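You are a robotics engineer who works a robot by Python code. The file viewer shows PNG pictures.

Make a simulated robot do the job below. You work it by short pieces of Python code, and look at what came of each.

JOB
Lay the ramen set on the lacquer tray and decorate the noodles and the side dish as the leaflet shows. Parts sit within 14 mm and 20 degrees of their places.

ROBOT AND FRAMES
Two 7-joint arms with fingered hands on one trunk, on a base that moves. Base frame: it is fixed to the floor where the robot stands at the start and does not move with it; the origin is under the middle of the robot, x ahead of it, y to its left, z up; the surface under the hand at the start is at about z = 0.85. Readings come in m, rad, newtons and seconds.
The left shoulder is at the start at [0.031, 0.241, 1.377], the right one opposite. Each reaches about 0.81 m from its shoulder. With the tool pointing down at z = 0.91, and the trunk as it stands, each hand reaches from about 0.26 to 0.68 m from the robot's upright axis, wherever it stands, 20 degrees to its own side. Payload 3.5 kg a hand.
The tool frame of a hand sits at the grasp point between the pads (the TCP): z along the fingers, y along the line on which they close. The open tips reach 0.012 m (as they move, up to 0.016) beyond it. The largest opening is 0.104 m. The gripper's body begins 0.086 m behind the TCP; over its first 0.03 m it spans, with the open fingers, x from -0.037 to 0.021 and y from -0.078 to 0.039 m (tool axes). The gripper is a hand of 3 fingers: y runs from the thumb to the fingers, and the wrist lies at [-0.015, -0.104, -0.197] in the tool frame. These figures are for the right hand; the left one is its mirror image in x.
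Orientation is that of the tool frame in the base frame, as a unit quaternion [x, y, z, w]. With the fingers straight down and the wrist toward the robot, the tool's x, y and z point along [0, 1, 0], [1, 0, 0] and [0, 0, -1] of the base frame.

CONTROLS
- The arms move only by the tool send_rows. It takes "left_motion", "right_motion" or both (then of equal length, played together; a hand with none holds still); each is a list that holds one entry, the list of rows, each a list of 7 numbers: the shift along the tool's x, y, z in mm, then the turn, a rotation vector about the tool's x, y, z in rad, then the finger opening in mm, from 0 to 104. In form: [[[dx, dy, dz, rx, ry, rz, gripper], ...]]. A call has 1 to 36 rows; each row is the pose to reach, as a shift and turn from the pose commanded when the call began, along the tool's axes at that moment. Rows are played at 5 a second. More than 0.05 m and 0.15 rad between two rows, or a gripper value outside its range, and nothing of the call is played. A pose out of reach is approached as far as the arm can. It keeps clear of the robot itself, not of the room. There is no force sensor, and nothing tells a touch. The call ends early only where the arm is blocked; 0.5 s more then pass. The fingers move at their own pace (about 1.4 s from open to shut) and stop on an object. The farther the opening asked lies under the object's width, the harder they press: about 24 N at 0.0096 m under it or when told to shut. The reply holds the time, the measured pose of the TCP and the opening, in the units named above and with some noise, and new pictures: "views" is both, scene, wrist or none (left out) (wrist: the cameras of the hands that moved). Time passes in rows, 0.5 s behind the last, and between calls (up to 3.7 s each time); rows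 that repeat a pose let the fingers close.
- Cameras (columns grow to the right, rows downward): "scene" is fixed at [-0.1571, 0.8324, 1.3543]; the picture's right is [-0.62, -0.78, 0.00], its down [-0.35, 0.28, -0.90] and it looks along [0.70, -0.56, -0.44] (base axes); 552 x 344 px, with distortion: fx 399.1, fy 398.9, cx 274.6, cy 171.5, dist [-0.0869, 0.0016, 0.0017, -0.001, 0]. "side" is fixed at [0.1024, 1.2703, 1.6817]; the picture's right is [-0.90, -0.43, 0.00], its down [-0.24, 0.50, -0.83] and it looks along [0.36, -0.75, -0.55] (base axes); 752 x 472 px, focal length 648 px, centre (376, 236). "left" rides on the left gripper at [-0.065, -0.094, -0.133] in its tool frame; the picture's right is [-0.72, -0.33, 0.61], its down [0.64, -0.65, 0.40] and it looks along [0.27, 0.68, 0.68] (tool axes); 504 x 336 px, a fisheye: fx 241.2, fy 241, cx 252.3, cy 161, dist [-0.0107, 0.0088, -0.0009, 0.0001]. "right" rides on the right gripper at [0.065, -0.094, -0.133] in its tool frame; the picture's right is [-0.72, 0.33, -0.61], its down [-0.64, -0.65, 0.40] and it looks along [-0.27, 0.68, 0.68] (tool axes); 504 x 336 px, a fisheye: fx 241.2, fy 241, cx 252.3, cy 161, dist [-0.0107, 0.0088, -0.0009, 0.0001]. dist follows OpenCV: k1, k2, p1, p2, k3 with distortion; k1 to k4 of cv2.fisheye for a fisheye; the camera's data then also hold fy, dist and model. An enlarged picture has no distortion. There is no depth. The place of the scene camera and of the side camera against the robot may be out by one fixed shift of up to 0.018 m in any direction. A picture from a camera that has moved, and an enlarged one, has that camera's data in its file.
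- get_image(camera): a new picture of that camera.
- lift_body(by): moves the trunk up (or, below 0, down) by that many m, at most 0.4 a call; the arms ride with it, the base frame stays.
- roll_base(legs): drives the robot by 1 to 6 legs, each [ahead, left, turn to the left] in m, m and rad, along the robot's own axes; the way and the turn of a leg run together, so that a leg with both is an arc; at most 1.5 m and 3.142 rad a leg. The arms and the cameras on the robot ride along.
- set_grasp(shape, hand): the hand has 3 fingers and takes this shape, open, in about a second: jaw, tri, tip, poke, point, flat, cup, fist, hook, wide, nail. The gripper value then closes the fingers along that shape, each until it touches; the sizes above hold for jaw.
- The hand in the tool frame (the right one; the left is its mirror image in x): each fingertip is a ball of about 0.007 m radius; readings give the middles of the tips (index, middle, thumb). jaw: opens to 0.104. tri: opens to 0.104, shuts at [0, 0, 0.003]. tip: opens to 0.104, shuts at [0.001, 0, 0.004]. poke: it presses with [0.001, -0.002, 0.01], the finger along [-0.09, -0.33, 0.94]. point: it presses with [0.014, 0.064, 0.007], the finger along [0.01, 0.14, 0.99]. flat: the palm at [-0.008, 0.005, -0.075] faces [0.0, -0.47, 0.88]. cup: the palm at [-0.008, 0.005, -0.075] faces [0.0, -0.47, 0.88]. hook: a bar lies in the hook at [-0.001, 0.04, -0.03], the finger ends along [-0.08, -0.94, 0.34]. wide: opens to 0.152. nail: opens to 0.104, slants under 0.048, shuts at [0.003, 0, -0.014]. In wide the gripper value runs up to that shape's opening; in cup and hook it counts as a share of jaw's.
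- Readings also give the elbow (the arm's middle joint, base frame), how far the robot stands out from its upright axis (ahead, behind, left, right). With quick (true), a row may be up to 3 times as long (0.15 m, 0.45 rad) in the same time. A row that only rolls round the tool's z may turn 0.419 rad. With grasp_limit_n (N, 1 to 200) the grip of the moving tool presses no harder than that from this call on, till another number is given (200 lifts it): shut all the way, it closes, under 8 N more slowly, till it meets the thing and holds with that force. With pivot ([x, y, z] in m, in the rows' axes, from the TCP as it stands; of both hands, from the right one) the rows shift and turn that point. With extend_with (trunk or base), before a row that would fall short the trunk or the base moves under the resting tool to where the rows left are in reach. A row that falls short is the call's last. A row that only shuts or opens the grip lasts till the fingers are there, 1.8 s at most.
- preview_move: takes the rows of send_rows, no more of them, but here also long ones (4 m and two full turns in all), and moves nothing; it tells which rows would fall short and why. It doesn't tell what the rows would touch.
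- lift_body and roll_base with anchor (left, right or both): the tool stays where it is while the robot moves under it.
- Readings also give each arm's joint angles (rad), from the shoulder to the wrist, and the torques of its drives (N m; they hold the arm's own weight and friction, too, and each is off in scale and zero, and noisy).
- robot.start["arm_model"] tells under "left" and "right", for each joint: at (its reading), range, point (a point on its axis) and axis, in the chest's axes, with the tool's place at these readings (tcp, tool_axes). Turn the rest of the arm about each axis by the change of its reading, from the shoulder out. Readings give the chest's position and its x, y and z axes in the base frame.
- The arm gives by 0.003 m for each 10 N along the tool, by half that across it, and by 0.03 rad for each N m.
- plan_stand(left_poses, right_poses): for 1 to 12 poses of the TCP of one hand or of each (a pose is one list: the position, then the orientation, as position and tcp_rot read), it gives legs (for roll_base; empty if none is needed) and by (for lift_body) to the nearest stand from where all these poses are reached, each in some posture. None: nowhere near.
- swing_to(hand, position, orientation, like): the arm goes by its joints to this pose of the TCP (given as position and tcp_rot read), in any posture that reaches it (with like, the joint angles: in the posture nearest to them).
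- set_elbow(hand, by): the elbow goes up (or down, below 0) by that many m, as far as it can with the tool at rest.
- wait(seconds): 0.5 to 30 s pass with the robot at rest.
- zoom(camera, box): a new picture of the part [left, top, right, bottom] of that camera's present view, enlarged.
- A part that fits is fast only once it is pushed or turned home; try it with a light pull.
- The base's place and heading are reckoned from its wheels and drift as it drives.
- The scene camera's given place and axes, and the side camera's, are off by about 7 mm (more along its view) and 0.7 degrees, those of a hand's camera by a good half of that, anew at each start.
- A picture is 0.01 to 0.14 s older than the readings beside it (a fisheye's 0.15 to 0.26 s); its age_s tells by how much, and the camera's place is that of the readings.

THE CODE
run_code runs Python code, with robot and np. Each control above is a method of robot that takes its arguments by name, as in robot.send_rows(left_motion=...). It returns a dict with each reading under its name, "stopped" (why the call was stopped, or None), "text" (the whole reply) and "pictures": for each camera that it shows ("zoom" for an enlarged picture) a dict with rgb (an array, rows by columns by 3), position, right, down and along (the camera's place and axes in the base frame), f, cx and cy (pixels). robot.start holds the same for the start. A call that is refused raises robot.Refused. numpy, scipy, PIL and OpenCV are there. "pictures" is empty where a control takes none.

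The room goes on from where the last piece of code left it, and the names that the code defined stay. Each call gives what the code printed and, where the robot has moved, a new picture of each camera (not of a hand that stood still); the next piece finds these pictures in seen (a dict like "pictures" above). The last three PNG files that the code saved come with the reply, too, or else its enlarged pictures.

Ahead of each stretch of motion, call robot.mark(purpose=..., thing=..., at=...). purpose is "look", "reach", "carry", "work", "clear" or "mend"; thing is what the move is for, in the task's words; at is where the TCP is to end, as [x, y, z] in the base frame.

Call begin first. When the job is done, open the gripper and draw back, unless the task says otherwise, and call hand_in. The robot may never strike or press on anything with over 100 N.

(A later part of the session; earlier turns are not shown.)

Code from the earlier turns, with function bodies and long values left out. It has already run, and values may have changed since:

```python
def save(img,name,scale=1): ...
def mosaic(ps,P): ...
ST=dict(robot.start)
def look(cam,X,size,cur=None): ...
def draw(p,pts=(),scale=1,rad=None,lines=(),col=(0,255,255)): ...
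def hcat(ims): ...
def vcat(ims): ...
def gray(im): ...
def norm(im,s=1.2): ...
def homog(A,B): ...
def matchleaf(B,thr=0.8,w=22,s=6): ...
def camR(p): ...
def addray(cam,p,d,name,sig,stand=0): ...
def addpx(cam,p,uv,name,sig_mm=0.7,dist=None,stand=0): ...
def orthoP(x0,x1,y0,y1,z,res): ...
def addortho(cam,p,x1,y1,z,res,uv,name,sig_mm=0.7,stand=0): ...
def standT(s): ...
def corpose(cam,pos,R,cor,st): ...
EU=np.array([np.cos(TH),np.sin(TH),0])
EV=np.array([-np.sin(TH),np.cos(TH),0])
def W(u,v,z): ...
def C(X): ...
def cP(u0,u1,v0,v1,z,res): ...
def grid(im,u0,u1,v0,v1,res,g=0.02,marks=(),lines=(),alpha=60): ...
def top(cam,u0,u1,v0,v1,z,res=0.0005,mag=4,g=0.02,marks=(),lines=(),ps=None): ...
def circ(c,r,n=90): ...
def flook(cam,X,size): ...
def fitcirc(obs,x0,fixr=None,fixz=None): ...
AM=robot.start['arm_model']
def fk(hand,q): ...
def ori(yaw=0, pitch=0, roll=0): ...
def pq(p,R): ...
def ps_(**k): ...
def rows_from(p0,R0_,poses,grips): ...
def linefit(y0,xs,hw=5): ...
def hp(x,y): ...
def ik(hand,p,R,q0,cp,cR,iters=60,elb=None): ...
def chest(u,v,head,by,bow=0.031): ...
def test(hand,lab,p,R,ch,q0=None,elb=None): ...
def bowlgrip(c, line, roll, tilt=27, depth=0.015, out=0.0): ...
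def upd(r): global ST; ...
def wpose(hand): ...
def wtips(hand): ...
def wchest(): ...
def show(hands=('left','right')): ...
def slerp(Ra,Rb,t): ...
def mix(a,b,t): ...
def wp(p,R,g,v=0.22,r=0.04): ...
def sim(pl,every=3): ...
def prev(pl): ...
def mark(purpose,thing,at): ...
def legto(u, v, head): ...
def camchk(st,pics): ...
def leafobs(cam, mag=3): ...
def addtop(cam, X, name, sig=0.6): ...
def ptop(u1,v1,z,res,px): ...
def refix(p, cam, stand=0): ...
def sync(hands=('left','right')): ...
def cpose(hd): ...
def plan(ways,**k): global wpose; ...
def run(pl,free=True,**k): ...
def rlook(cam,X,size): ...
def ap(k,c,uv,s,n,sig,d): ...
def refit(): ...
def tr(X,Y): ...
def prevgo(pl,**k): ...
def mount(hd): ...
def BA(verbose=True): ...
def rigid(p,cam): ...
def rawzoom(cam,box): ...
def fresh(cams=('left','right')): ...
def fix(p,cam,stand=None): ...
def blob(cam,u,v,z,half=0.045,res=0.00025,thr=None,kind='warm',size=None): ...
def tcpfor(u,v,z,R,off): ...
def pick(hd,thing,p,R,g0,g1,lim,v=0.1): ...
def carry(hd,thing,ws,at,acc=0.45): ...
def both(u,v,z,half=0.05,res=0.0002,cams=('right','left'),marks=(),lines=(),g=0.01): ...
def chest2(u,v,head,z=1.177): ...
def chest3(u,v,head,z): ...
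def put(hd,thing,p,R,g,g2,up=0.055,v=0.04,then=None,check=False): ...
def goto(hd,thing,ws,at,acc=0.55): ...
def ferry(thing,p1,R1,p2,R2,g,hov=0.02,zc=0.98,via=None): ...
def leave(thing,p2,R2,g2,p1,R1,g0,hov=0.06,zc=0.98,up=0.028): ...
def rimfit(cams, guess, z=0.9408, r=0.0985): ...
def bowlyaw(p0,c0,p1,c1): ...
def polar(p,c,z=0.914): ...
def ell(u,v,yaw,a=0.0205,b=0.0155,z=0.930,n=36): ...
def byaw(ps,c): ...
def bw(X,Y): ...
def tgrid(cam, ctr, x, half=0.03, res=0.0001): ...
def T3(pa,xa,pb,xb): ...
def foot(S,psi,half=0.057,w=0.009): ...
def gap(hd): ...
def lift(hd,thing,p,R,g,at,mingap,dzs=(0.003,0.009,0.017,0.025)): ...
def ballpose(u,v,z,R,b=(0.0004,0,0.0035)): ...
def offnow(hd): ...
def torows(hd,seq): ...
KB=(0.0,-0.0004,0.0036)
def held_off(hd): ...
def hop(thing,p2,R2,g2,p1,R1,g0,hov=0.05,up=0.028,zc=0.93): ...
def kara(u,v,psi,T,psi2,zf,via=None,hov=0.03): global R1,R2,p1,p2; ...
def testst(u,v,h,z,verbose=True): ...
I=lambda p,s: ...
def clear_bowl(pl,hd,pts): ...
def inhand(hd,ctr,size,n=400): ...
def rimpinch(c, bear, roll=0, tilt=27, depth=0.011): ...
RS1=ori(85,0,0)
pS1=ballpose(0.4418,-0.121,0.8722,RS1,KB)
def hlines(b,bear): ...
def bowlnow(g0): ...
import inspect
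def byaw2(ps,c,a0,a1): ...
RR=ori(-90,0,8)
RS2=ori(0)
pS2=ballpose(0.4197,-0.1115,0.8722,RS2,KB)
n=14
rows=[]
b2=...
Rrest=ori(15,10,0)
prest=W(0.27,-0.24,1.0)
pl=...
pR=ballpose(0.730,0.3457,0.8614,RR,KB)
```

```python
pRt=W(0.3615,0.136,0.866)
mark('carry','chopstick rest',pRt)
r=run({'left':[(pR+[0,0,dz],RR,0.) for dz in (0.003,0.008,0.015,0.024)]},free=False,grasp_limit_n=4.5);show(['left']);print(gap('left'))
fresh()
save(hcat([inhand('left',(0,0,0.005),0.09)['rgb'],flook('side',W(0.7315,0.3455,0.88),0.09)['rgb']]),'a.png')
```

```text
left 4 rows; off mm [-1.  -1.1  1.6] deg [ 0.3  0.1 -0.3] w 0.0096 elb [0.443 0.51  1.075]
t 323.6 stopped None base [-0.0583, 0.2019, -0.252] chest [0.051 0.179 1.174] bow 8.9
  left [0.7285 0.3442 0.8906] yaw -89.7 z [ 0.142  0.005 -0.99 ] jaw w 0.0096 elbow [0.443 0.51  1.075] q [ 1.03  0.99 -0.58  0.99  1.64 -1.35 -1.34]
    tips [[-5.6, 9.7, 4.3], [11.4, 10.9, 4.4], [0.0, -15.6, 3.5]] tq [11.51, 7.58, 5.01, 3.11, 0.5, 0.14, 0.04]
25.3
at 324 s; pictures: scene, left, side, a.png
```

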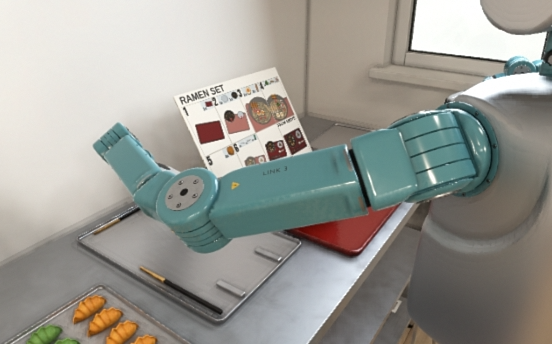

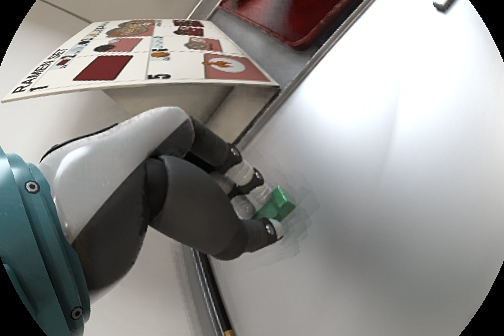

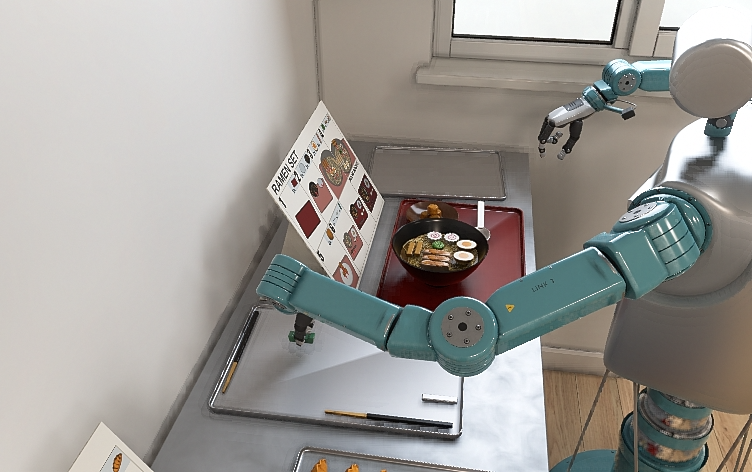

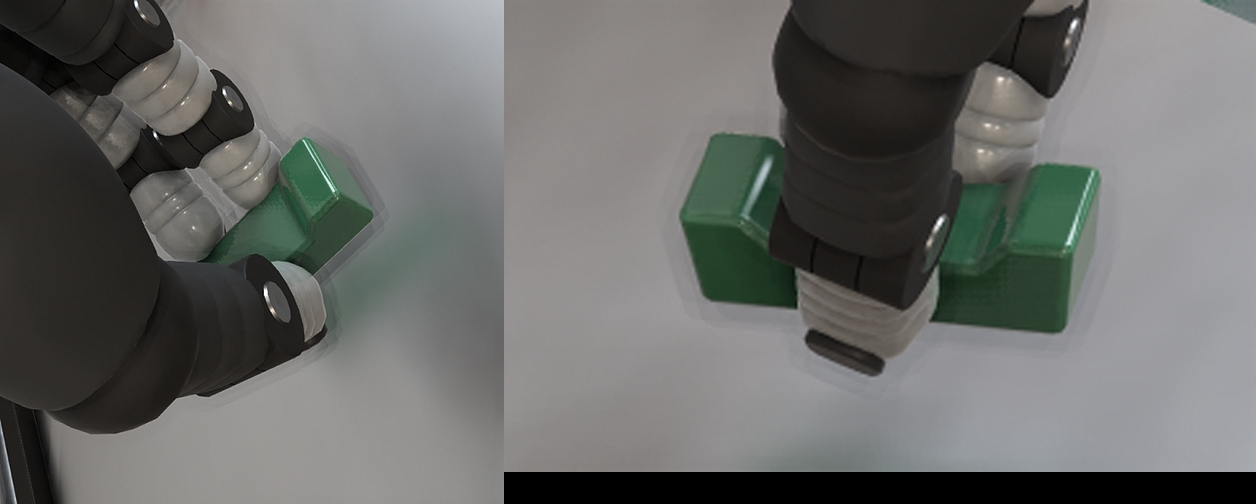

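```python
print(np.round(AM['left']['range'],2).tolist())
PATHS={'rest':[(0.729,0.346,0.89,-90,0,8),(0.55,0.31,0.91,-90,0,8),(0.42,0.25,0.91,-90,0,8),(0.37,0.19,0.90,-90,0,8),(0.3615,0.136,0.866,-90,0,8)],
'A':[(0.45,0.35,0.93,-90,0,0),(0.535,0.485,0.866,-90,0,0),(0.50,0.40,0.905,-90,0,0),(0.45,0.31,0.905,-80,0,0),(0.40,0.24,0.905,-60,0,0),(0.37,0.17,0.905,-35,0,0),(0.36,0.11,0.90,-12,3,0),(0.3677,0.055,0.872,0,5,0)],
'B':[(0.36,0.12,0.95,-12,3,0),(0.42,0.22,0.98,-10,3,0),(0.55,0.31,0.96,0,5,0),(0.70,0.355,0.92,0,5,0),(0.84,0.355,0.868,0,5,0),(0.70,0.37,0.905,0,5,0),(0.55,0.33,0.905,-10,5,0),(0.44,0.27,0.905,-25,5,0),(0.38,0.20,0.905,-20,5,0),(0.355,0.12,0.905,-8,5,0),(0.355,0.055,0.872,0,5,0)]}
def scan(u,v,h,z,verbose=False):
    cp,cR=chest3(u,v,h,z);q=np.array(ST['left_joint angles']);worst=0
    for nm,P_s in PATHS.items():
        for a,b,c,psi,pi,ro in P_s:
            q,ep,er,P=ik('left',W(a,b,c),ori(psi,pi,ro),q,cp,cR,iters=80,elb=z-0.08)
            q,ep,er,P=ik('left',W(a,b,c),ori(psi,pi,ro),q,cp,cR,iters=60)
            d=np.linalg.norm(P[5]-P[1]);wl=cR.T@(P[5]-cp);cam=cR.T@(W(a,b,c)+ori(psi,pi,ro)@[-0.065,-0.094,-0.133]-cp)
            if verbose:print('  %-5s'%nm,(a,b,c,psi),'err %.3f %.2f d %.3f'%(ep,er,d),'q',np.round(q,2),'elb',np.round(C(P[3]),2),'cam',np.round(cam,2))
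for z in (1.27,1.31):
    print(z);scan(0.003,0.207,-30,z,True)
```

```text
[[-1.15, 2.97], [-0.4, 2.57], [-2.57, 2.57], [0.03, 2.51], [-2.86, 2.86], [-2.01, 2.01], [-3.0, 3.0]]
1.27
  rest  (0.729, 0.346, 0.89, -90) err 0.000 0.00 d 0.578 q [ 1.23  0.82 -1.38  0.46  2.26 -1.12 -1.76] elb [0.45 0.46 1.18] cam [ 0.43  0.52 -0.22]
  rest  (0.55, 0.31, 0.91, -90) err 0.000 0.00 d 0.401 q [ 0.44  1.34 -0.71  1.82  1.67 -0.73 -0.91] elb [0.36 0.61 1.19] cam [ 0.29  0.4  -0.21]
  rest  (0.42, 0.25, 0.91, -90) err 0.000 0.00 d 0.288 q [ 0.4   1.35 -0.87  2.31  0.95 -0.67 -0.12] elb [0.35 0.62 1.19] cam [ 0.21  0.29 -0.22]
  rest  (0.37, 0.19, 0.9, -90) err 0.000 0.00 d 0.269 q [ 1.15  1.15 -1.76  2.38  0.49 -0.74  0.49] elb [0.41 0.55 1.19] cam [ 0.2   0.21 -0.23]
  rest  (0.3615, 0.136, 0.866, -90) err 0.000 0.00 d 0.309 q [ 1.36  0.85 -2.07  2.23  0.29 -0.73  0.86] elb [0.45 0.47 1.19] cam [ 0.22  0.16 -0.26]
  A     (0.45, 0.35, 0.93, -90) err 0.000 0.00 d 0.333 q [ 2.21  1.76 -2.57  2.13  1.74 -0.74 -0.86] elb [0.3  0.66 1.23] cam [ 0.2   0.4  -0.19]
  A     (0.535, 0.485, 0.866, -90) err 0.000 0.00 d 0.476 q [ 1.57  1.55 -2.22  1.43  2.6  -0.81 -1.85] elb [0.34 0.64 1.25] cam [ 0.21  0.56 -0.25]
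  A     (0.5, 0.4, 0.905, -90) err 0.000 0.00 d 0.399 q [ 2.13  1.67 -2.57  1.83  2.09 -0.73 -1.27] elb [0.32 0.65 1.24] cam [ 0.22  0.46 -0.21]
  A     (0.45, 0.31, 0.905, -80) err 0.000 0.00 d 0.323 q [ 1.44  1.54 -1.99  2.17  1.37 -0.42 -0.3 ] elb [0.35 0.63 1.25] cam [ 0.21  0.34 -0.21]
  A     (0.4, 0.24, 0.905, -60) err 0.000 0.00 d 0.257 q [ 0.76  1.33 -1.37  2.43  0.39 -0.83  0.91] elb [0.37 0.6  1.19] cam [ 0.2   0.22 -0.21]
  A     (0.37, 0.17, 0.905, -35) err 0.000 0.00 d 0.252 q [ 1.38  0.8  -2.06  2.45  0.24 -1.45  1.83] elb [0.46 0.45 1.19] cam [ 0.22  0.09 -0.21]
  A     (0.36, 0.11, 0.9, -12) err 0.000 0.00 d 0.308 q [ 1.44  0.34 -2.08  2.23  0.54 -1.77  2.37] elb [0.45 0.31 1.19] cam [ 0.27  0.   -0.22]
  A     (0.3677, 0.055, 0.872, 0) err 0.000 0.00 d 0.387 q [ 1.46  0.08 -2.12  1.89  0.73 -1.73  2.55] elb [0.42 0.24 1.19] cam [ 0.32 -0.06 -0.24]
  B     (0.36, 0.12, 0.95, -12) err 0.000 0.00 d 0.274 q [ 1.42  0.43 -1.9   2.36  0.58 -1.91  2.26] elb [0.46 0.34 1.19] cam [ 0.26  0.01 -0.17]
  B     (0.42, 0.22, 0.98, -10) err 0.016 0.03 d 0.235 q [ 1.36  0.93 -1.73  2.51  0.51 -1.77  1.93] elb [0.45 0.49 1.2 ] cam [ 0.26  0.12 -0.14]
  B     (0.55, 0.31, 0.96, 0) err 0.000 0.00 d 0.291 q [ 0.71  1.29 -1.    2.3   0.42 -1.42  1.58] elb [0.38 0.6  1.19] cam [ 0.34  0.25 -0.15]
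  B     (0.7, 0.355, 0.92, 0) err 0.000 0.00 d 0.439 q [ 0.96  1.21 -1.2   1.64  0.58 -0.95  1.28] elb [0.4  0.57 1.19] cam [ 0.46  0.37 -0.18]
  B     (0.84, 0.355, 0.868, 0) err 0.004 0.01 d 0.583 q [ 1.23  0.53 -1.34  0.17  1.32 -0.47  0.26] elb [0.45 0.37 1.16] cam [ 0.58  0.44 -0.22]
  B     (0.7, 0.37, 0.905, 0) err 0.107 0.20 d 0.581 q [ 1.27  0.51 -0.99  0.03  1.2  -0.71 -0.01] elb [0.46 0.37 1.18] cam [ 0.45  0.38 -0.2 ]
  B     (0.55, 0.33, 0.905, -10) err 0.199 0.43 d 0.581 q [ 1.21  0.47 -0.59  0.03  1.04 -0.9  -0.32] elb [0.46 0.36 1.17] cam [ 0.32  0.28 -0.21]
  B     (0.44, 0.27, 0.905, -25) err 0.251 0.57 d 0.581 q [ 1.11  0.37 -0.19  0.03  0.89 -1.01 -0.68] elb [0.44 0.35 1.14] cam [ 0.23  0.2  -0.22]
  B     (0.38, 0.2, 0.905, -20) err 0.254 0.57 d 0.581 q [ 1.09 -0.4  -1.58  0.03  0.66 -1.16  1.06] elb [0.29 0.15 1.12] cam [ 0.22  0.1  -0.22]
  B     (0.355, 0.12, 0.905, -8) err 0.223 0.47 d 0.581 q [ 1.15 -0.4  -1.72  0.03  0.93 -1.18  1.16] elb [0.3  0.15 1.13] cam [ 0.26  0.   -0.22]
  B     (0.355, 0.055, 0.872, 0) err 0.192 0.35 d 0.581 q [ 1.09 -0.4  -1.74  0.03  0.9  -1.08  1.35] elb [0.29 0.15 1.12] cam [ 0.31 -0.06 -0.24]
1.31
  rest  (0.729, 0.346, 0.89, -90) err 0.019 0.01 d 0.580 q [ 0.99  0.66 -0.44  0.39  1.45 -1.25 -1.77] elb [0.43 0.44 1.18] cam [ 0.43  0.52 -0.27]
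  rest  (0.55, 0.31, 0.91, -90) err 0.000 0.00 d 0.425 q [ 0.69  1.3  -1.11  1.71  1.75 -0.6  -1.01] elb [0.37 0.6  1.23] cam [ 0.3   0.4  -0.26]
  rest  (0.42, 0.25, 0.91, -90) err 0.000 0.00 d 0.318 q [ 0.74  1.31 -1.36  2.19  0.83 -0.53 -0.02] elb [0.37 0.6  1.23] cam [ 0.21  0.29 -0.26]
  rest  (0.37, 0.19, 0.9, -90) err 0.000 0.00 d 0.302 q [ 1.23  1.06 -1.99  2.25  0.32 -0.63  0.67] elb [0.42 0.53 1.23] cam [ 0.2   0.21 -0.27]
  rest  (0.3615, 0.136, 0.866, -90) err 0.000 0.00 d 0.342 q [ 1.38  0.74 -2.24  2.09  0.11 -0.64  1.09] elb [0.45 0.44 1.23] cam [ 0.22  0.16 -0.31]
  A     (0.45, 0.35, 0.93, -90) err 0.000 0.00 d 0.357 q [ 1.85  1.57 -2.45  2.02  1.9  -0.48 -1.  ] elb [0.34 0.64 1.29] cam [ 0.2   0.4  -0.23]
  A     (0.535, 0.485, 0.866, -90) err 0.000 0.00 d 0.498 q [ 0.78  1.44 -1.5   1.29  2.63 -0.8  -1.93] elb [0.35 0.62 1.26] cam [ 0.21  0.56 -0.3 ]
  A     (0.5, 0.4, 0.905, -90) err 0.000 0.00 d 0.423 q [ 0.33  1.51 -0.92  1.72  2.22 -0.62 -1.42] elb [0.34 0.64 1.27] cam [ 0.22  0.46 -0.26]
  A     (0.45, 0.31, 0.905, -80) err 0.000 0.00 d 0.351 q [ 0.04  1.37 -0.6   2.05  1.33 -0.52 -0.41] elb [0.33 0.63 1.23] cam [ 0.22  0.34 -0.26]
  A     (0.4, 0.24, 0.905, -60) err 0.000 0.00 d 0.290 q [ 0.93  1.25 -1.68  2.3   0.24 -0.74  1.05] elb [0.38 0.59 1.23] cam [ 0.21  0.22 -0.26]
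  A     (0.37, 0.17, 0.905, -35) err 0.000 0.00 d 0.286 q [ 1.39  0.71 -2.22  2.32  0.17 -1.35  1.95] elb [0.45 0.43 1.23] cam [ 0.23  0.09 -0.26]
  A     (0.36, 0.11, 0.9, -12) err 0.000 0.00 d 0.337 q [ 1.43  0.27 -2.22  2.11  0.51 -1.64  2.46] elb [0.44 0.3  1.23] cam [ 0.27  0.   -0.26]
  A     (0.3677, 0.055, 0.872, 0) err 0.000 0.00 d 0.415 q [ 1.44 -0.01 -2.27  1.76  0.76 -1.57  2.62] elb [0.4  0.23 1.23] cam [ 0.33 -0.06 -0.29]
  B     (0.36, 0.12, 0.95, -12) err 0.000 0.00 d 0.300 q [ 1.41  0.4  -2.04  2.26  0.52 -1.78  2.32] elb [0.45 0.33 1.23] cam [ 0.27  0.01 -0.21]
  B     (0.42, 0.22, 0.98, -10) err 0.000 0.00 d 0.242 q [ 1.28  0.94 -1.84  2.48  0.35 -1.7   1.98] elb [0.44 0.5  1.23] cam [ 0.27  0.12 -0.18]
  B     (0.55, 0.31, 0.96, 0) err 0.000 0.00 d 0.317 q [ 0.87  1.26 -1.31  2.19  0.34 -1.33  1.68] elb [0.38 0.59 1.23] cam [ 0.35  0.25 -0.2 ]
  B     (0.7, 0.355, 0.92, 0) err 0.000 0.00 d 0.461 q [ 1.08  1.14 -1.48  1.51  0.54 -0.83  1.41] elb [0.41 0.55 1.23] cam [ 0.46  0.37 -0.23]
  B     (0.84, 0.355, 0.868, 0) err 0.033 0.01 d 0.581 q [ 1.23  0.6  -2.1   0.35  1.77 -0.3   0.57] elb [0.44 0.4  1.19] cam [ 0.59  0.44 -0.28]
  B     (0.7, 0.37, 0.905, 0) err 0.000 0.00 d 0.468 q [ 1.09  1.15 -1.55  1.48  0.52 -0.76  1.44] elb [0.41 0.56 1.23] cam [ 0.46  0.38 -0.25]
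  B     (0.55, 0.33, 0.905, -10) err 0.000 0.00 d 0.346 q [ 0.79  1.3  -1.42  2.07  0.17 -1.01  1.66] elb [0.37 0.6  1.23] cam [ 0.33  0.28 -0.26]
  B     (0.44, 0.27, 0.905, -25) err 0.000 0.00 d 0.282 q [ 1.09  1.2  -1.94  2.33 -0.06 -1.18  1.79] elb [0.39 0.57 1.23] cam [ 0.24  0.2  -0.26]
  B     (0.38, 0.2, 0.905, -20) err 0.000 0.00 d 0.277 q [ 1.41  0.65 -2.35  2.35  0.13 -1.59  2.29] elb [0.46 0.41 1.23] cam [ 0.23  0.1  -0.26]
  B     (0.355, 0.12, 0.905, -8) err 0.000 0.00 d 0.331 q [ 1.44  0.23 -2.24  2.13  0.54 -1.72  2.57] elb [0.44 0.29 1.23] cam [ 0.27  0.   -0.26]
  B     (0.355, 0.055, 0.872, 0) err 0.000 0.00 d 0.413 q [ 1.44 -0.04 -2.28  1.77  0.78 -1.59  2.66] elb [0.4  0.22 1.23] cam [ 0.32 -0.06 -0.29]
at 324 s; pictures: none, as the robot has not moved
```

```python
mark('carry','chopstick rest',pRt)
r=upd(robot.lift_body(by=0.10));sync();show();print(gap('left'))
fresh()
save(inhand('left',(0,0,0.005),0.09)['rgb'],'a.png')
pRp=ballpose(0.3585-0.0015,0.136,0.8614,RR,KB)
pl=plan({'left':[wp(W(0.56,0.315,0.94),RR,0,r=0.06),wp(W(0.40,0.255,0.915),RR,0,r=0.05),wp(W(0.358,0.19,0.90),RR,0,v=0.18,r=0.03),wp(pRp+[0,0,0.016],RR,0,v=0.12)]},acc=0.4)
prev(pl);sim(pl,2)
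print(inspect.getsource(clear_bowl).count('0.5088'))
```

```text
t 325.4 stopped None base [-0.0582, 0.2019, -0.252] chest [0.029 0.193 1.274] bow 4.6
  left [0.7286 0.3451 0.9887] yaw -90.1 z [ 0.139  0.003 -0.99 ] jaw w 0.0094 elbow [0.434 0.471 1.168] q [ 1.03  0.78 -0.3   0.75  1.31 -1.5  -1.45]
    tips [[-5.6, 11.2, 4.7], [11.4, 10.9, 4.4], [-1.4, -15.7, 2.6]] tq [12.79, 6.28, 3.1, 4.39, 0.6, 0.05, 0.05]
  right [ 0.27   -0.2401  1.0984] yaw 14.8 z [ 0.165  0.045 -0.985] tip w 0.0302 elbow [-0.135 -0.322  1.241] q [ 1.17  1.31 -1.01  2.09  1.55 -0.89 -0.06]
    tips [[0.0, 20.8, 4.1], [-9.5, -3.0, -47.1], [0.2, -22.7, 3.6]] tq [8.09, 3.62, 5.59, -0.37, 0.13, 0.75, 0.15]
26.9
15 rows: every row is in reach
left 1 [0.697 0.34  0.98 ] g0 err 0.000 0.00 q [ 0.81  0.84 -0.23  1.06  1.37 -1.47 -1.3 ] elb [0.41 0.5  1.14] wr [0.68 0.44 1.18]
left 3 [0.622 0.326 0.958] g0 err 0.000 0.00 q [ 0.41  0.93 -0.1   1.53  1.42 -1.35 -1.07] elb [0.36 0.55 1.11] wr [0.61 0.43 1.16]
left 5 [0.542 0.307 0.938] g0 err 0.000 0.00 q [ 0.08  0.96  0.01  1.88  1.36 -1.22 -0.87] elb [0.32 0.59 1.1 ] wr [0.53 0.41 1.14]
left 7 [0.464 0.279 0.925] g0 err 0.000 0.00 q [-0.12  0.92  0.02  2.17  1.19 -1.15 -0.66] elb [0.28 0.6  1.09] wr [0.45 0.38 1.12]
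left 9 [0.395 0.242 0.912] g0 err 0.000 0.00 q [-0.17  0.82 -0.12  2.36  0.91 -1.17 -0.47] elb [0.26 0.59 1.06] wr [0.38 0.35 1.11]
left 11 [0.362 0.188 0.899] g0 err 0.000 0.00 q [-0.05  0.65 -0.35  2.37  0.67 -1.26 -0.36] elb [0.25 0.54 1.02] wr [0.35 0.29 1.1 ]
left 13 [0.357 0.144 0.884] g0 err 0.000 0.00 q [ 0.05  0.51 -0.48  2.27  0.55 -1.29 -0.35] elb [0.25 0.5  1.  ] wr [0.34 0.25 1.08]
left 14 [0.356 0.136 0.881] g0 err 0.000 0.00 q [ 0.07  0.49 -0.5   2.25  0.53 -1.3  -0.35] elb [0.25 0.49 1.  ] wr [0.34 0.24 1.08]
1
at 325 s; pictures: scene, right, left, side, a.png
```

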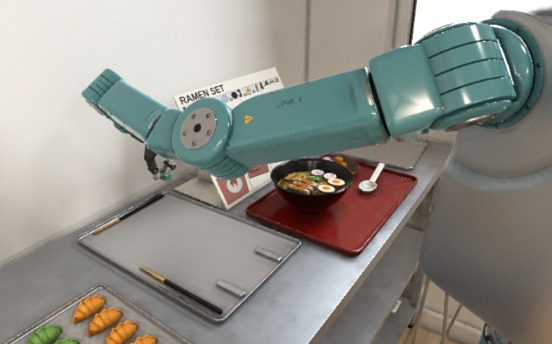

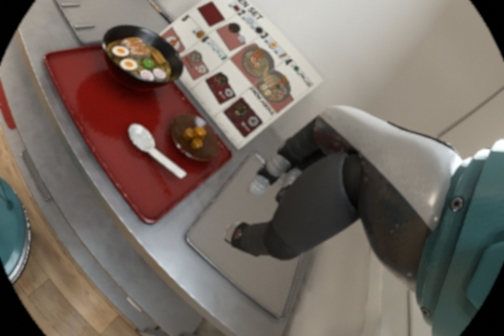

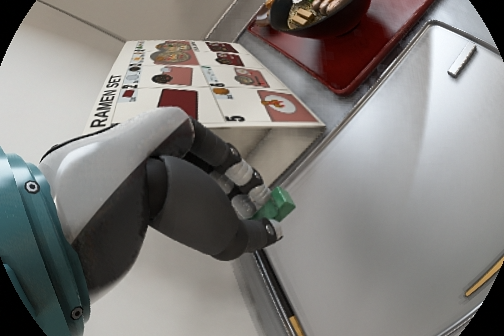

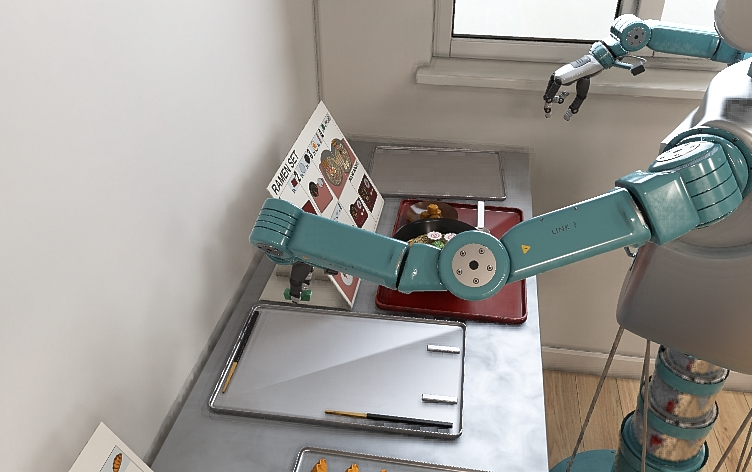

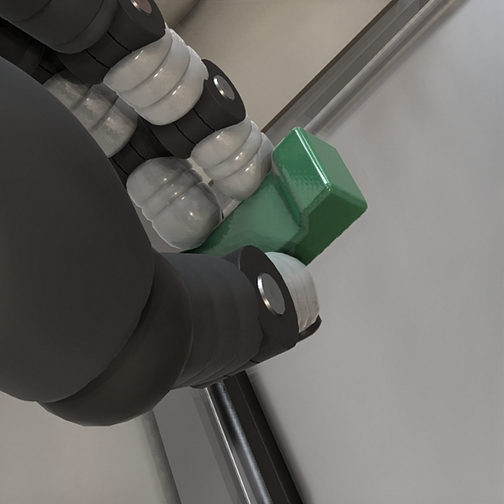

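```python
def clear_bowl(pl,hd,pts,c=(0.5035,0.091)):
    best=(9,None)
    for i,(p,R,g) in enumerate(pl[hd]):
        for q in pts:
            X=C(p+R@(np.array(q)*1e-3));r=np.hypot(X[0]-c[0],X[1]-c[1]);zz=min(X[2],0.941)
            rb=np.interp(zz,[0.854,0.865,0.89,0.912,0.941],[0.045,0.05,0.07,0.084,0.0985])
            d=np.hypot(r-rb,X[2]-zz) if r>rb else X[2]-0.941
            if d<best[0]:best=(round(d,3),i,q)
    return best
def dense(pl,k=4):
    out={}
    for hd,s in pl.items():
        s=[cpose(hd)+(s[0][2],)]+list(s);out[hd]=[mix(s[i],s[i+1],t) for i in range(len(s)-1) for t in np.arange(1,k+1)/k]
    return out
HAND2=[(x,y,z) for x in (-24,0,28) for y,z in ((16,3),(30,-10),(38,-22),(46,-35),(46,-48),(45,-60),(43,-73),(40,-86),(40,-116),(-40,-30),(-68,-70),(-78,-100))]
print(clear_bowl(dense(pl),'left',HAND2))
save(vcat([hcat([flook(cm,W(0.535,0.49,0.858),0.09)['rgb'] for cm in ('scene','side')]),hcat([flook(cm,W(0.838,0.355,0.858),0.10)['rgb'] for cm in ('scene','side','left')])]),'a.png')
save(both(0.535,0.49,0.8612,0.04,0.00016,cams=('scene','side')),'b.png')
save(both(0.838,0.355,0.8612,0.04,0.00016,cams=('scene','side','left')),'c.png')
```

```text
(np.float64(0.029), 52, (28, 46, -48))
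at 325 s; pictures: a.png, b.png, c.png
```

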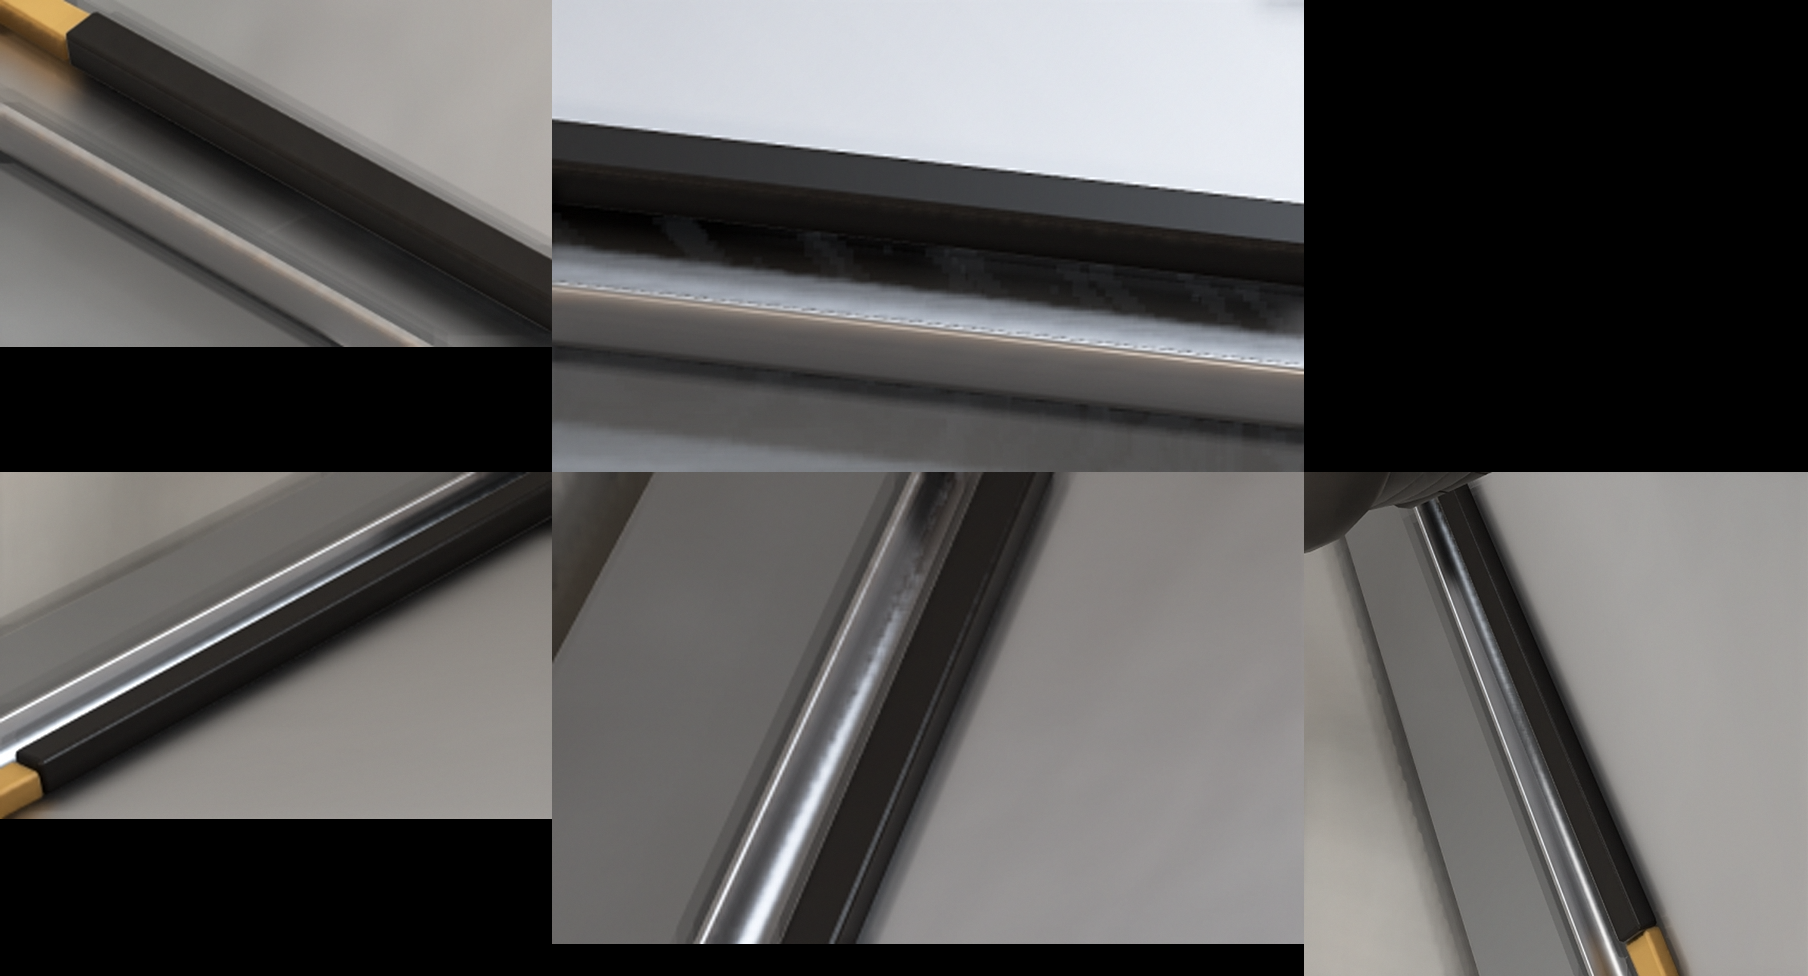

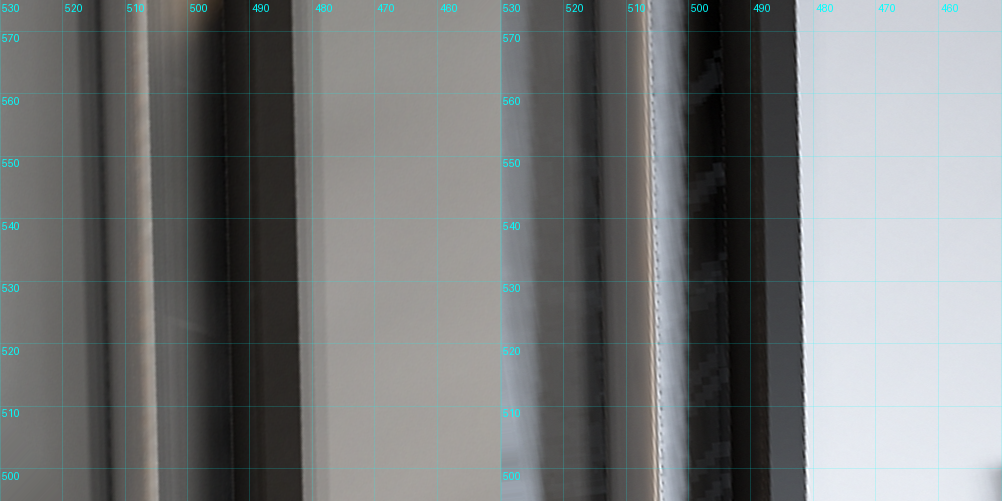

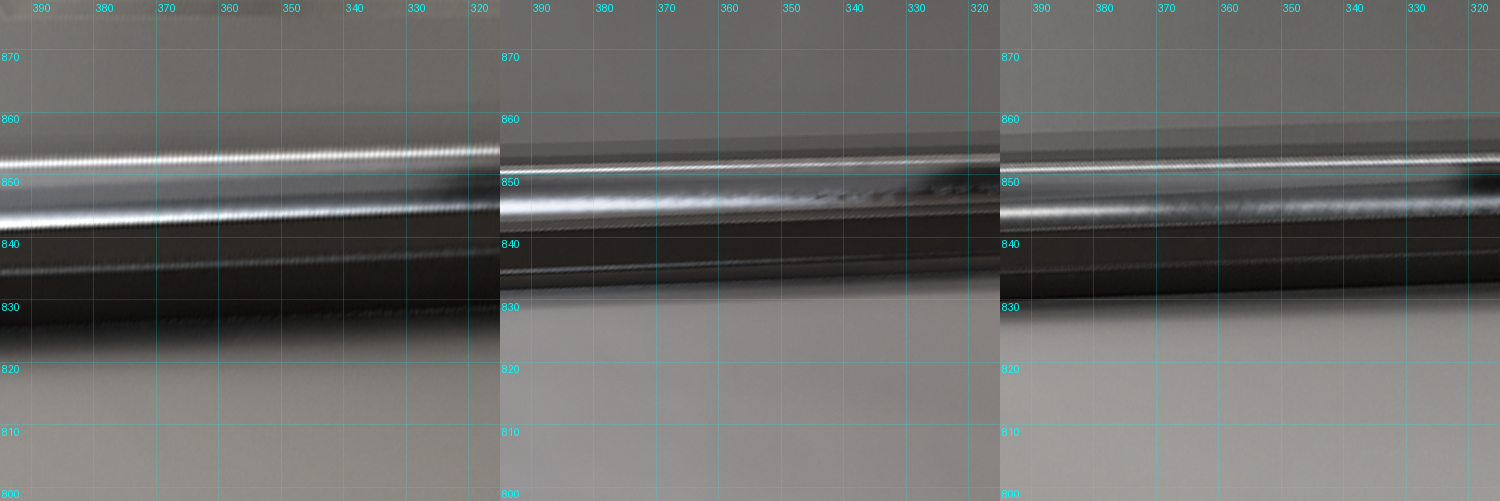

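```python
mark('carry','chopstick rest',pRp);run(pl);show(['left']);print(gap('left'))
fresh()
tgt=[[W(0.3585+a,0.136+b_,0.8686+0.016) for a,b_ in ((-.0245,-.0075),(.0245,-.0075),(.0245,.0075),(-.0245,.0075),(-.0245,-.0075))]]
tgt=[[tgt[0][i],tgt[0][i+1]] for i in range(4)]
save(hcat([draw(flook(cm,W(0.3585,0.136,0.875),0.12),[],1,lines=tgt) for cm in ('left','right','scene','side')]),'a.png')
```

```text
left 15 rows; off mm [ 0.1 -1.2  1.5] deg [ 0.1 -0.  -0.1] w 0.0083 elb [0.237 0.485 0.996]
t 328.8 stopped None base [-0.0583, 0.2019, -0.252] chest [0.028 0.194 1.276] bow 4.5
  left [0.3566 0.1344 0.8825] yaw -89.9 z [ 0.139  0.001 -0.99 ] jaw w 0.0083 elbow [0.237 0.485 0.996] q [ 0.04  0.44 -0.46  2.24  0.52 -1.32 -0.4 ]
    tips [[-5.6, 11.2, 4.7], [11.4, 10.9, 4.4], [-1.1, -16.5, 3.8]] tq [4.5, 1.35, 2.39, 5.1, 0.2, 0.61, -0.03]
27.7
at 329 s; pictures: scene, left, side
```

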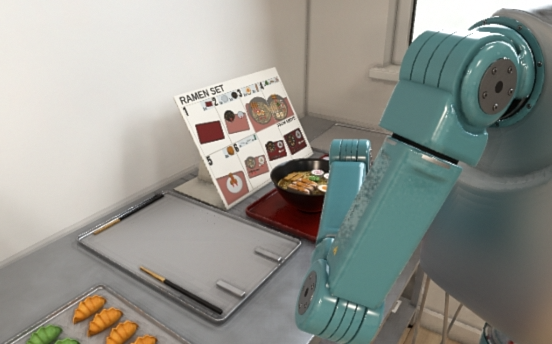

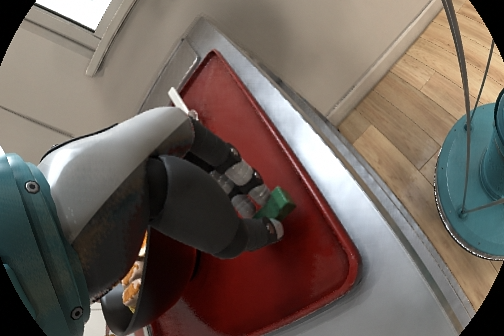

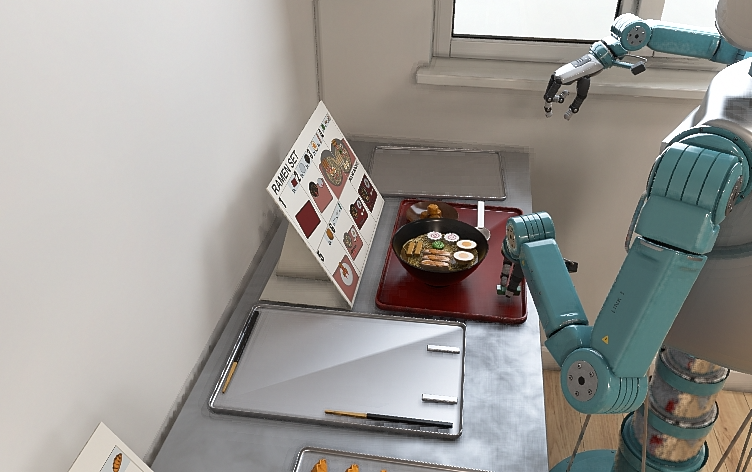

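```python
ims=[]
for cm in ('left','right','side'):
    try: ims.append(draw(flook(cm,W(0.3585,0.136,0.875),0.12),[],1,lines=tgt))
    except BaseException as e: print(cm,repr(e))
save(hcat(ims),'b.png');print(len(ims))
```

```text
3
at 329 s; pictures: b.png
```

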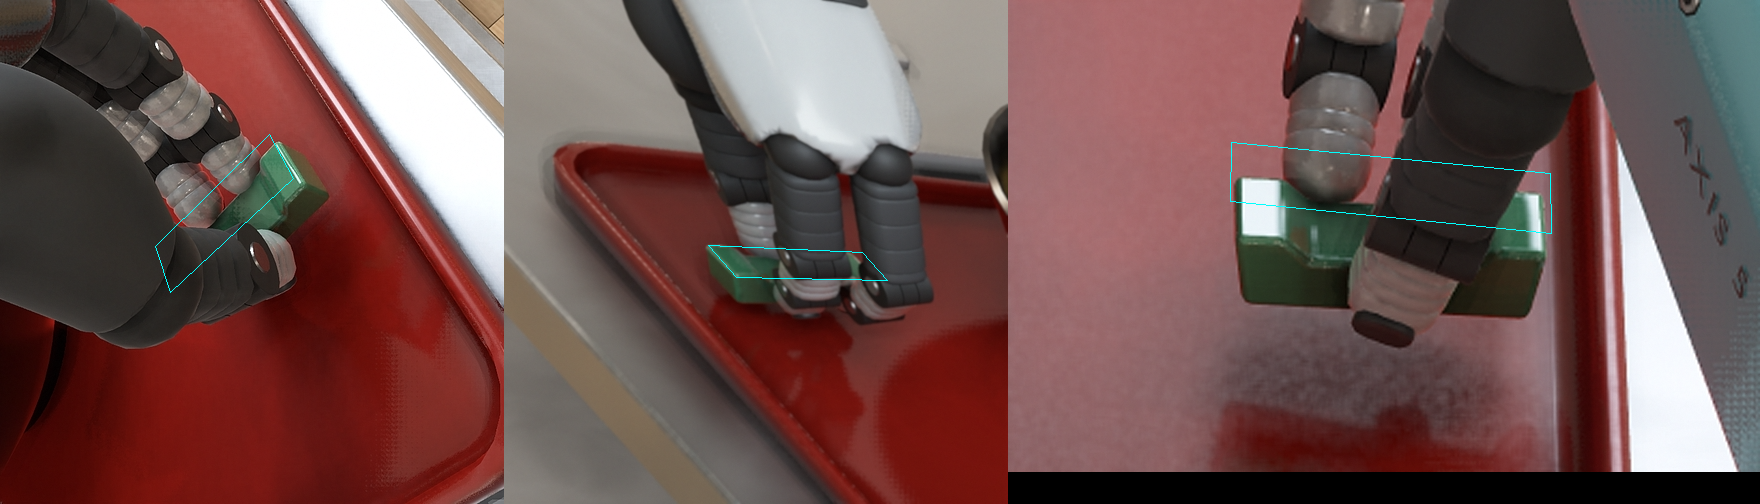

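```python
pRp2=pRp-0.002*EV+[0,0,0.0008]
put('left','chopstick rest',pRp2,RR,0,30)
fresh();show(['left'])
tgt=[[W(0.3585+a,0.136+b_,0.8686) for a,b_ in ((-.0245,-.0075),(.0245,-.0075),(.0245,.0075),(-.0245,.0075),(-.0245,-.0075))]]
tgt=[[tgt[0][i],tgt[0][i+1]] for i in range(4)]
save(hcat([draw(flook(cm,W(0.3585,0.136,0.865),0.12),[],1,lines=tgt) for cm in ('left','right','side')]),'b.png')
```

```text
left 4 rows; off mm [2.6 0.3 1.7] deg [-0.1 -0.   0. ] w 0.0316 elb [0.234 0.485 0.991]
   tips [[-6.5, 25.3, 3.8], [10.8, 21.7, 3.4], [0.3, -24.9, 4.0]]
t 330.9 stopped None base [-0.0583, 0.2019, -0.252] chest [0.028 0.195 1.276] bow 4.5
  left [0.3591 0.1339 0.8675] yaw -90.0 z [ 0.139 -0.001 -0.99 ] jaw w 0.0316 elbow [0.234 0.485 0.991] q [ 0.03  0.44 -0.46  2.2   0.52 -1.27 -0.42]
    tips [[-6.5, 25.3, 3.8], [10.8, 21.7, 3.4], [0.3, -24.9, 4.0]] tq [4.12, 1.31, 1.55, 4.41, 0.14, 0.46, 0.06]
at 331 s; pictures: scene, left, side, b.png
```

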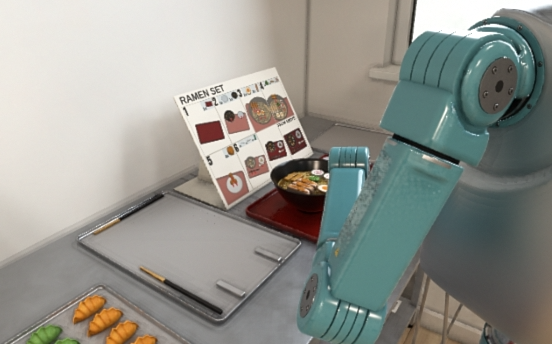

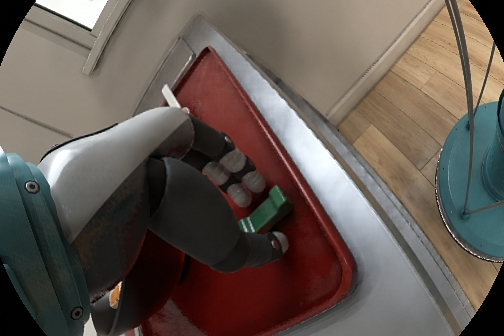

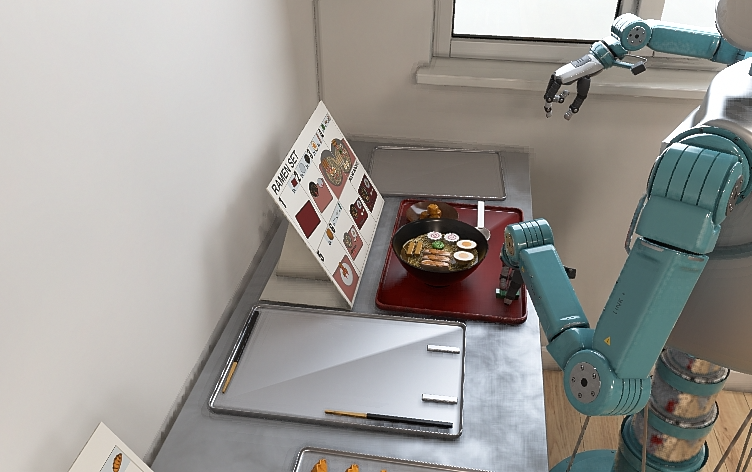

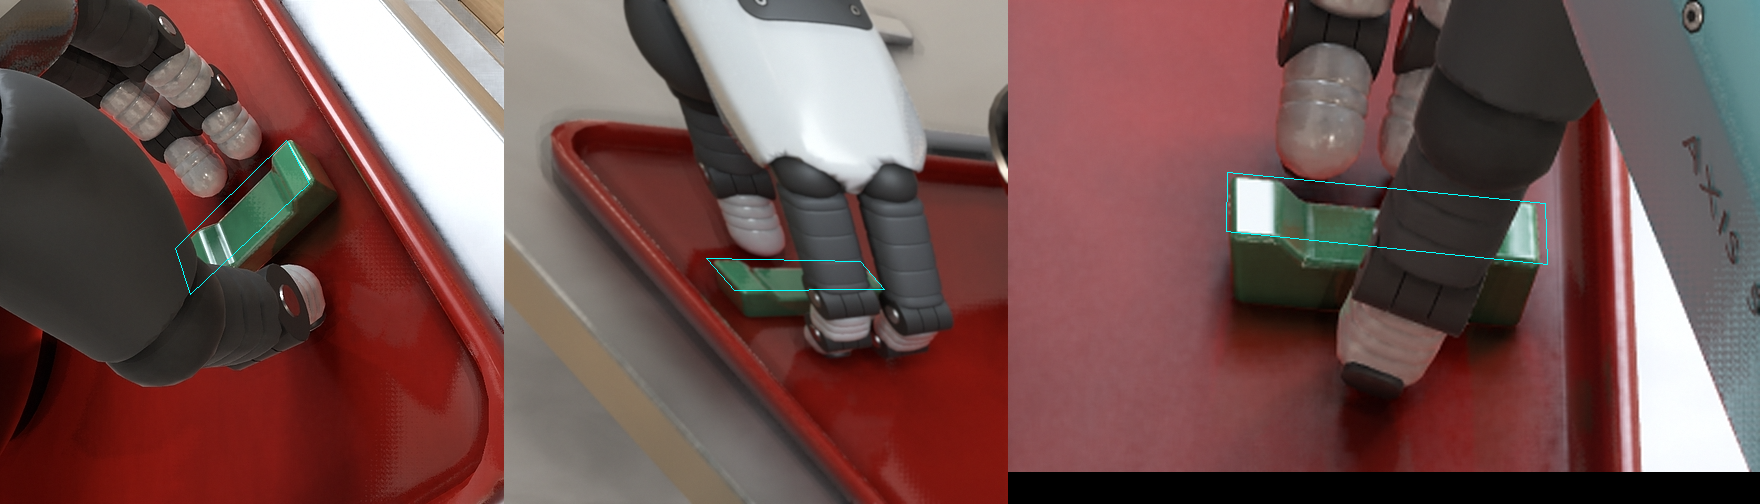

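```python
RA=ori(-88.8,-1,0)
pAh=ballpose(0.537,0.4815,0.890,RA,KB)
pl=plan({'left':[wp(pRp2+[0,0,0.04]-0.004*EU,RR,30,v=0.14,r=0.02),wp(W(0.385,0.24,0.93),slerp(RR,RA,0.3),26,r=0.06),wp(W(0.51,0.445,0.93),RA,18,r=0.04),wp(pAh,RA,18,v=0.15)]},acc=0.55)
print(clear_bowl(dense(pl),'left',HAND2))
if prev(pl):
    sim(pl);mark('reach','first chopstick',pAh-[0,0,0.028]);run(pl);fresh();show(['left'])
    save(both(0.537,0.485,0.8612,0.04,0.00016,cams=('left','side')),'b.png')
    save(hcat([flook(cm,W(0.537,0.485,0.87),0.1)['rgb'] for cm in ('left','side')]),'c.png')
```

```text
(np.float64(0.024), 11, (28, 38, -22))
13 rows: every row is in reach
left 2 [0.366 0.177 0.916] g28 err 0.000 0.00 q [ 0.01  0.55 -0.32  2.37  0.68 -1.39 -0.39] elb [0.25 0.52 1.01] wr [0.36 0.28 1.11]
left 5 [0.415 0.289 0.93 ] g24 err 0.000 0.00 q [-0.26  0.84  0.14  2.31  1.16 -1.25 -0.61] elb [0.25 0.61 1.08] wr [0.41 0.39 1.13]
left 8 [0.48  0.395 0.93 ] g20 err 0.000 0.00 q [-0.39  0.94  0.44  1.97  1.53 -1.29 -0.99] elb [0.25 0.64 1.11] wr [0.49 0.5  1.13]
left 11 [0.532 0.474 0.901] g18 err 0.000 0.00 q [-0.28  1.    0.4   1.55  1.65 -1.36 -1.33] elb [0.27 0.63 1.12] wr [0.54 0.58 1.1 ]
left 12 [0.537 0.481 0.894] g18 err 0.000 0.00 q [-0.25  1.01  0.37  1.49  1.66 -1.36 -1.37] elb [0.28 0.63 1.12] wr [0.55 0.58 1.09]
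left 13 rows; off mm [-0.8 -0.5  0.3] deg [-0.5 -0.2  0.1] w 0.0199 elb [0.273 0.62  1.112]
t 333.9 stopped None base [-0.0583, 0.2019, -0.252] chest [0.028 0.193 1.275] bow 4.5
  left [0.5362 0.4806 0.8939] yaw -88.9 z [-0.003  0.008 -1.   ] jaw w 0.0199 elbow [0.273 0.62  1.112] q [-0.23  0.98  0.4   1.48  1.63 -1.41 -1.38]
    tips [[-5.5, 16.2, 3.3], [11.1, 17.5, 3.9], [-0.6, -17.3, 3.4]] tq [3.24, 11.97, 5.2, 3.34, 0.48, 0.15, 0.06]
at 334 s; pictures: scene, left, side, b.png, c.png
```

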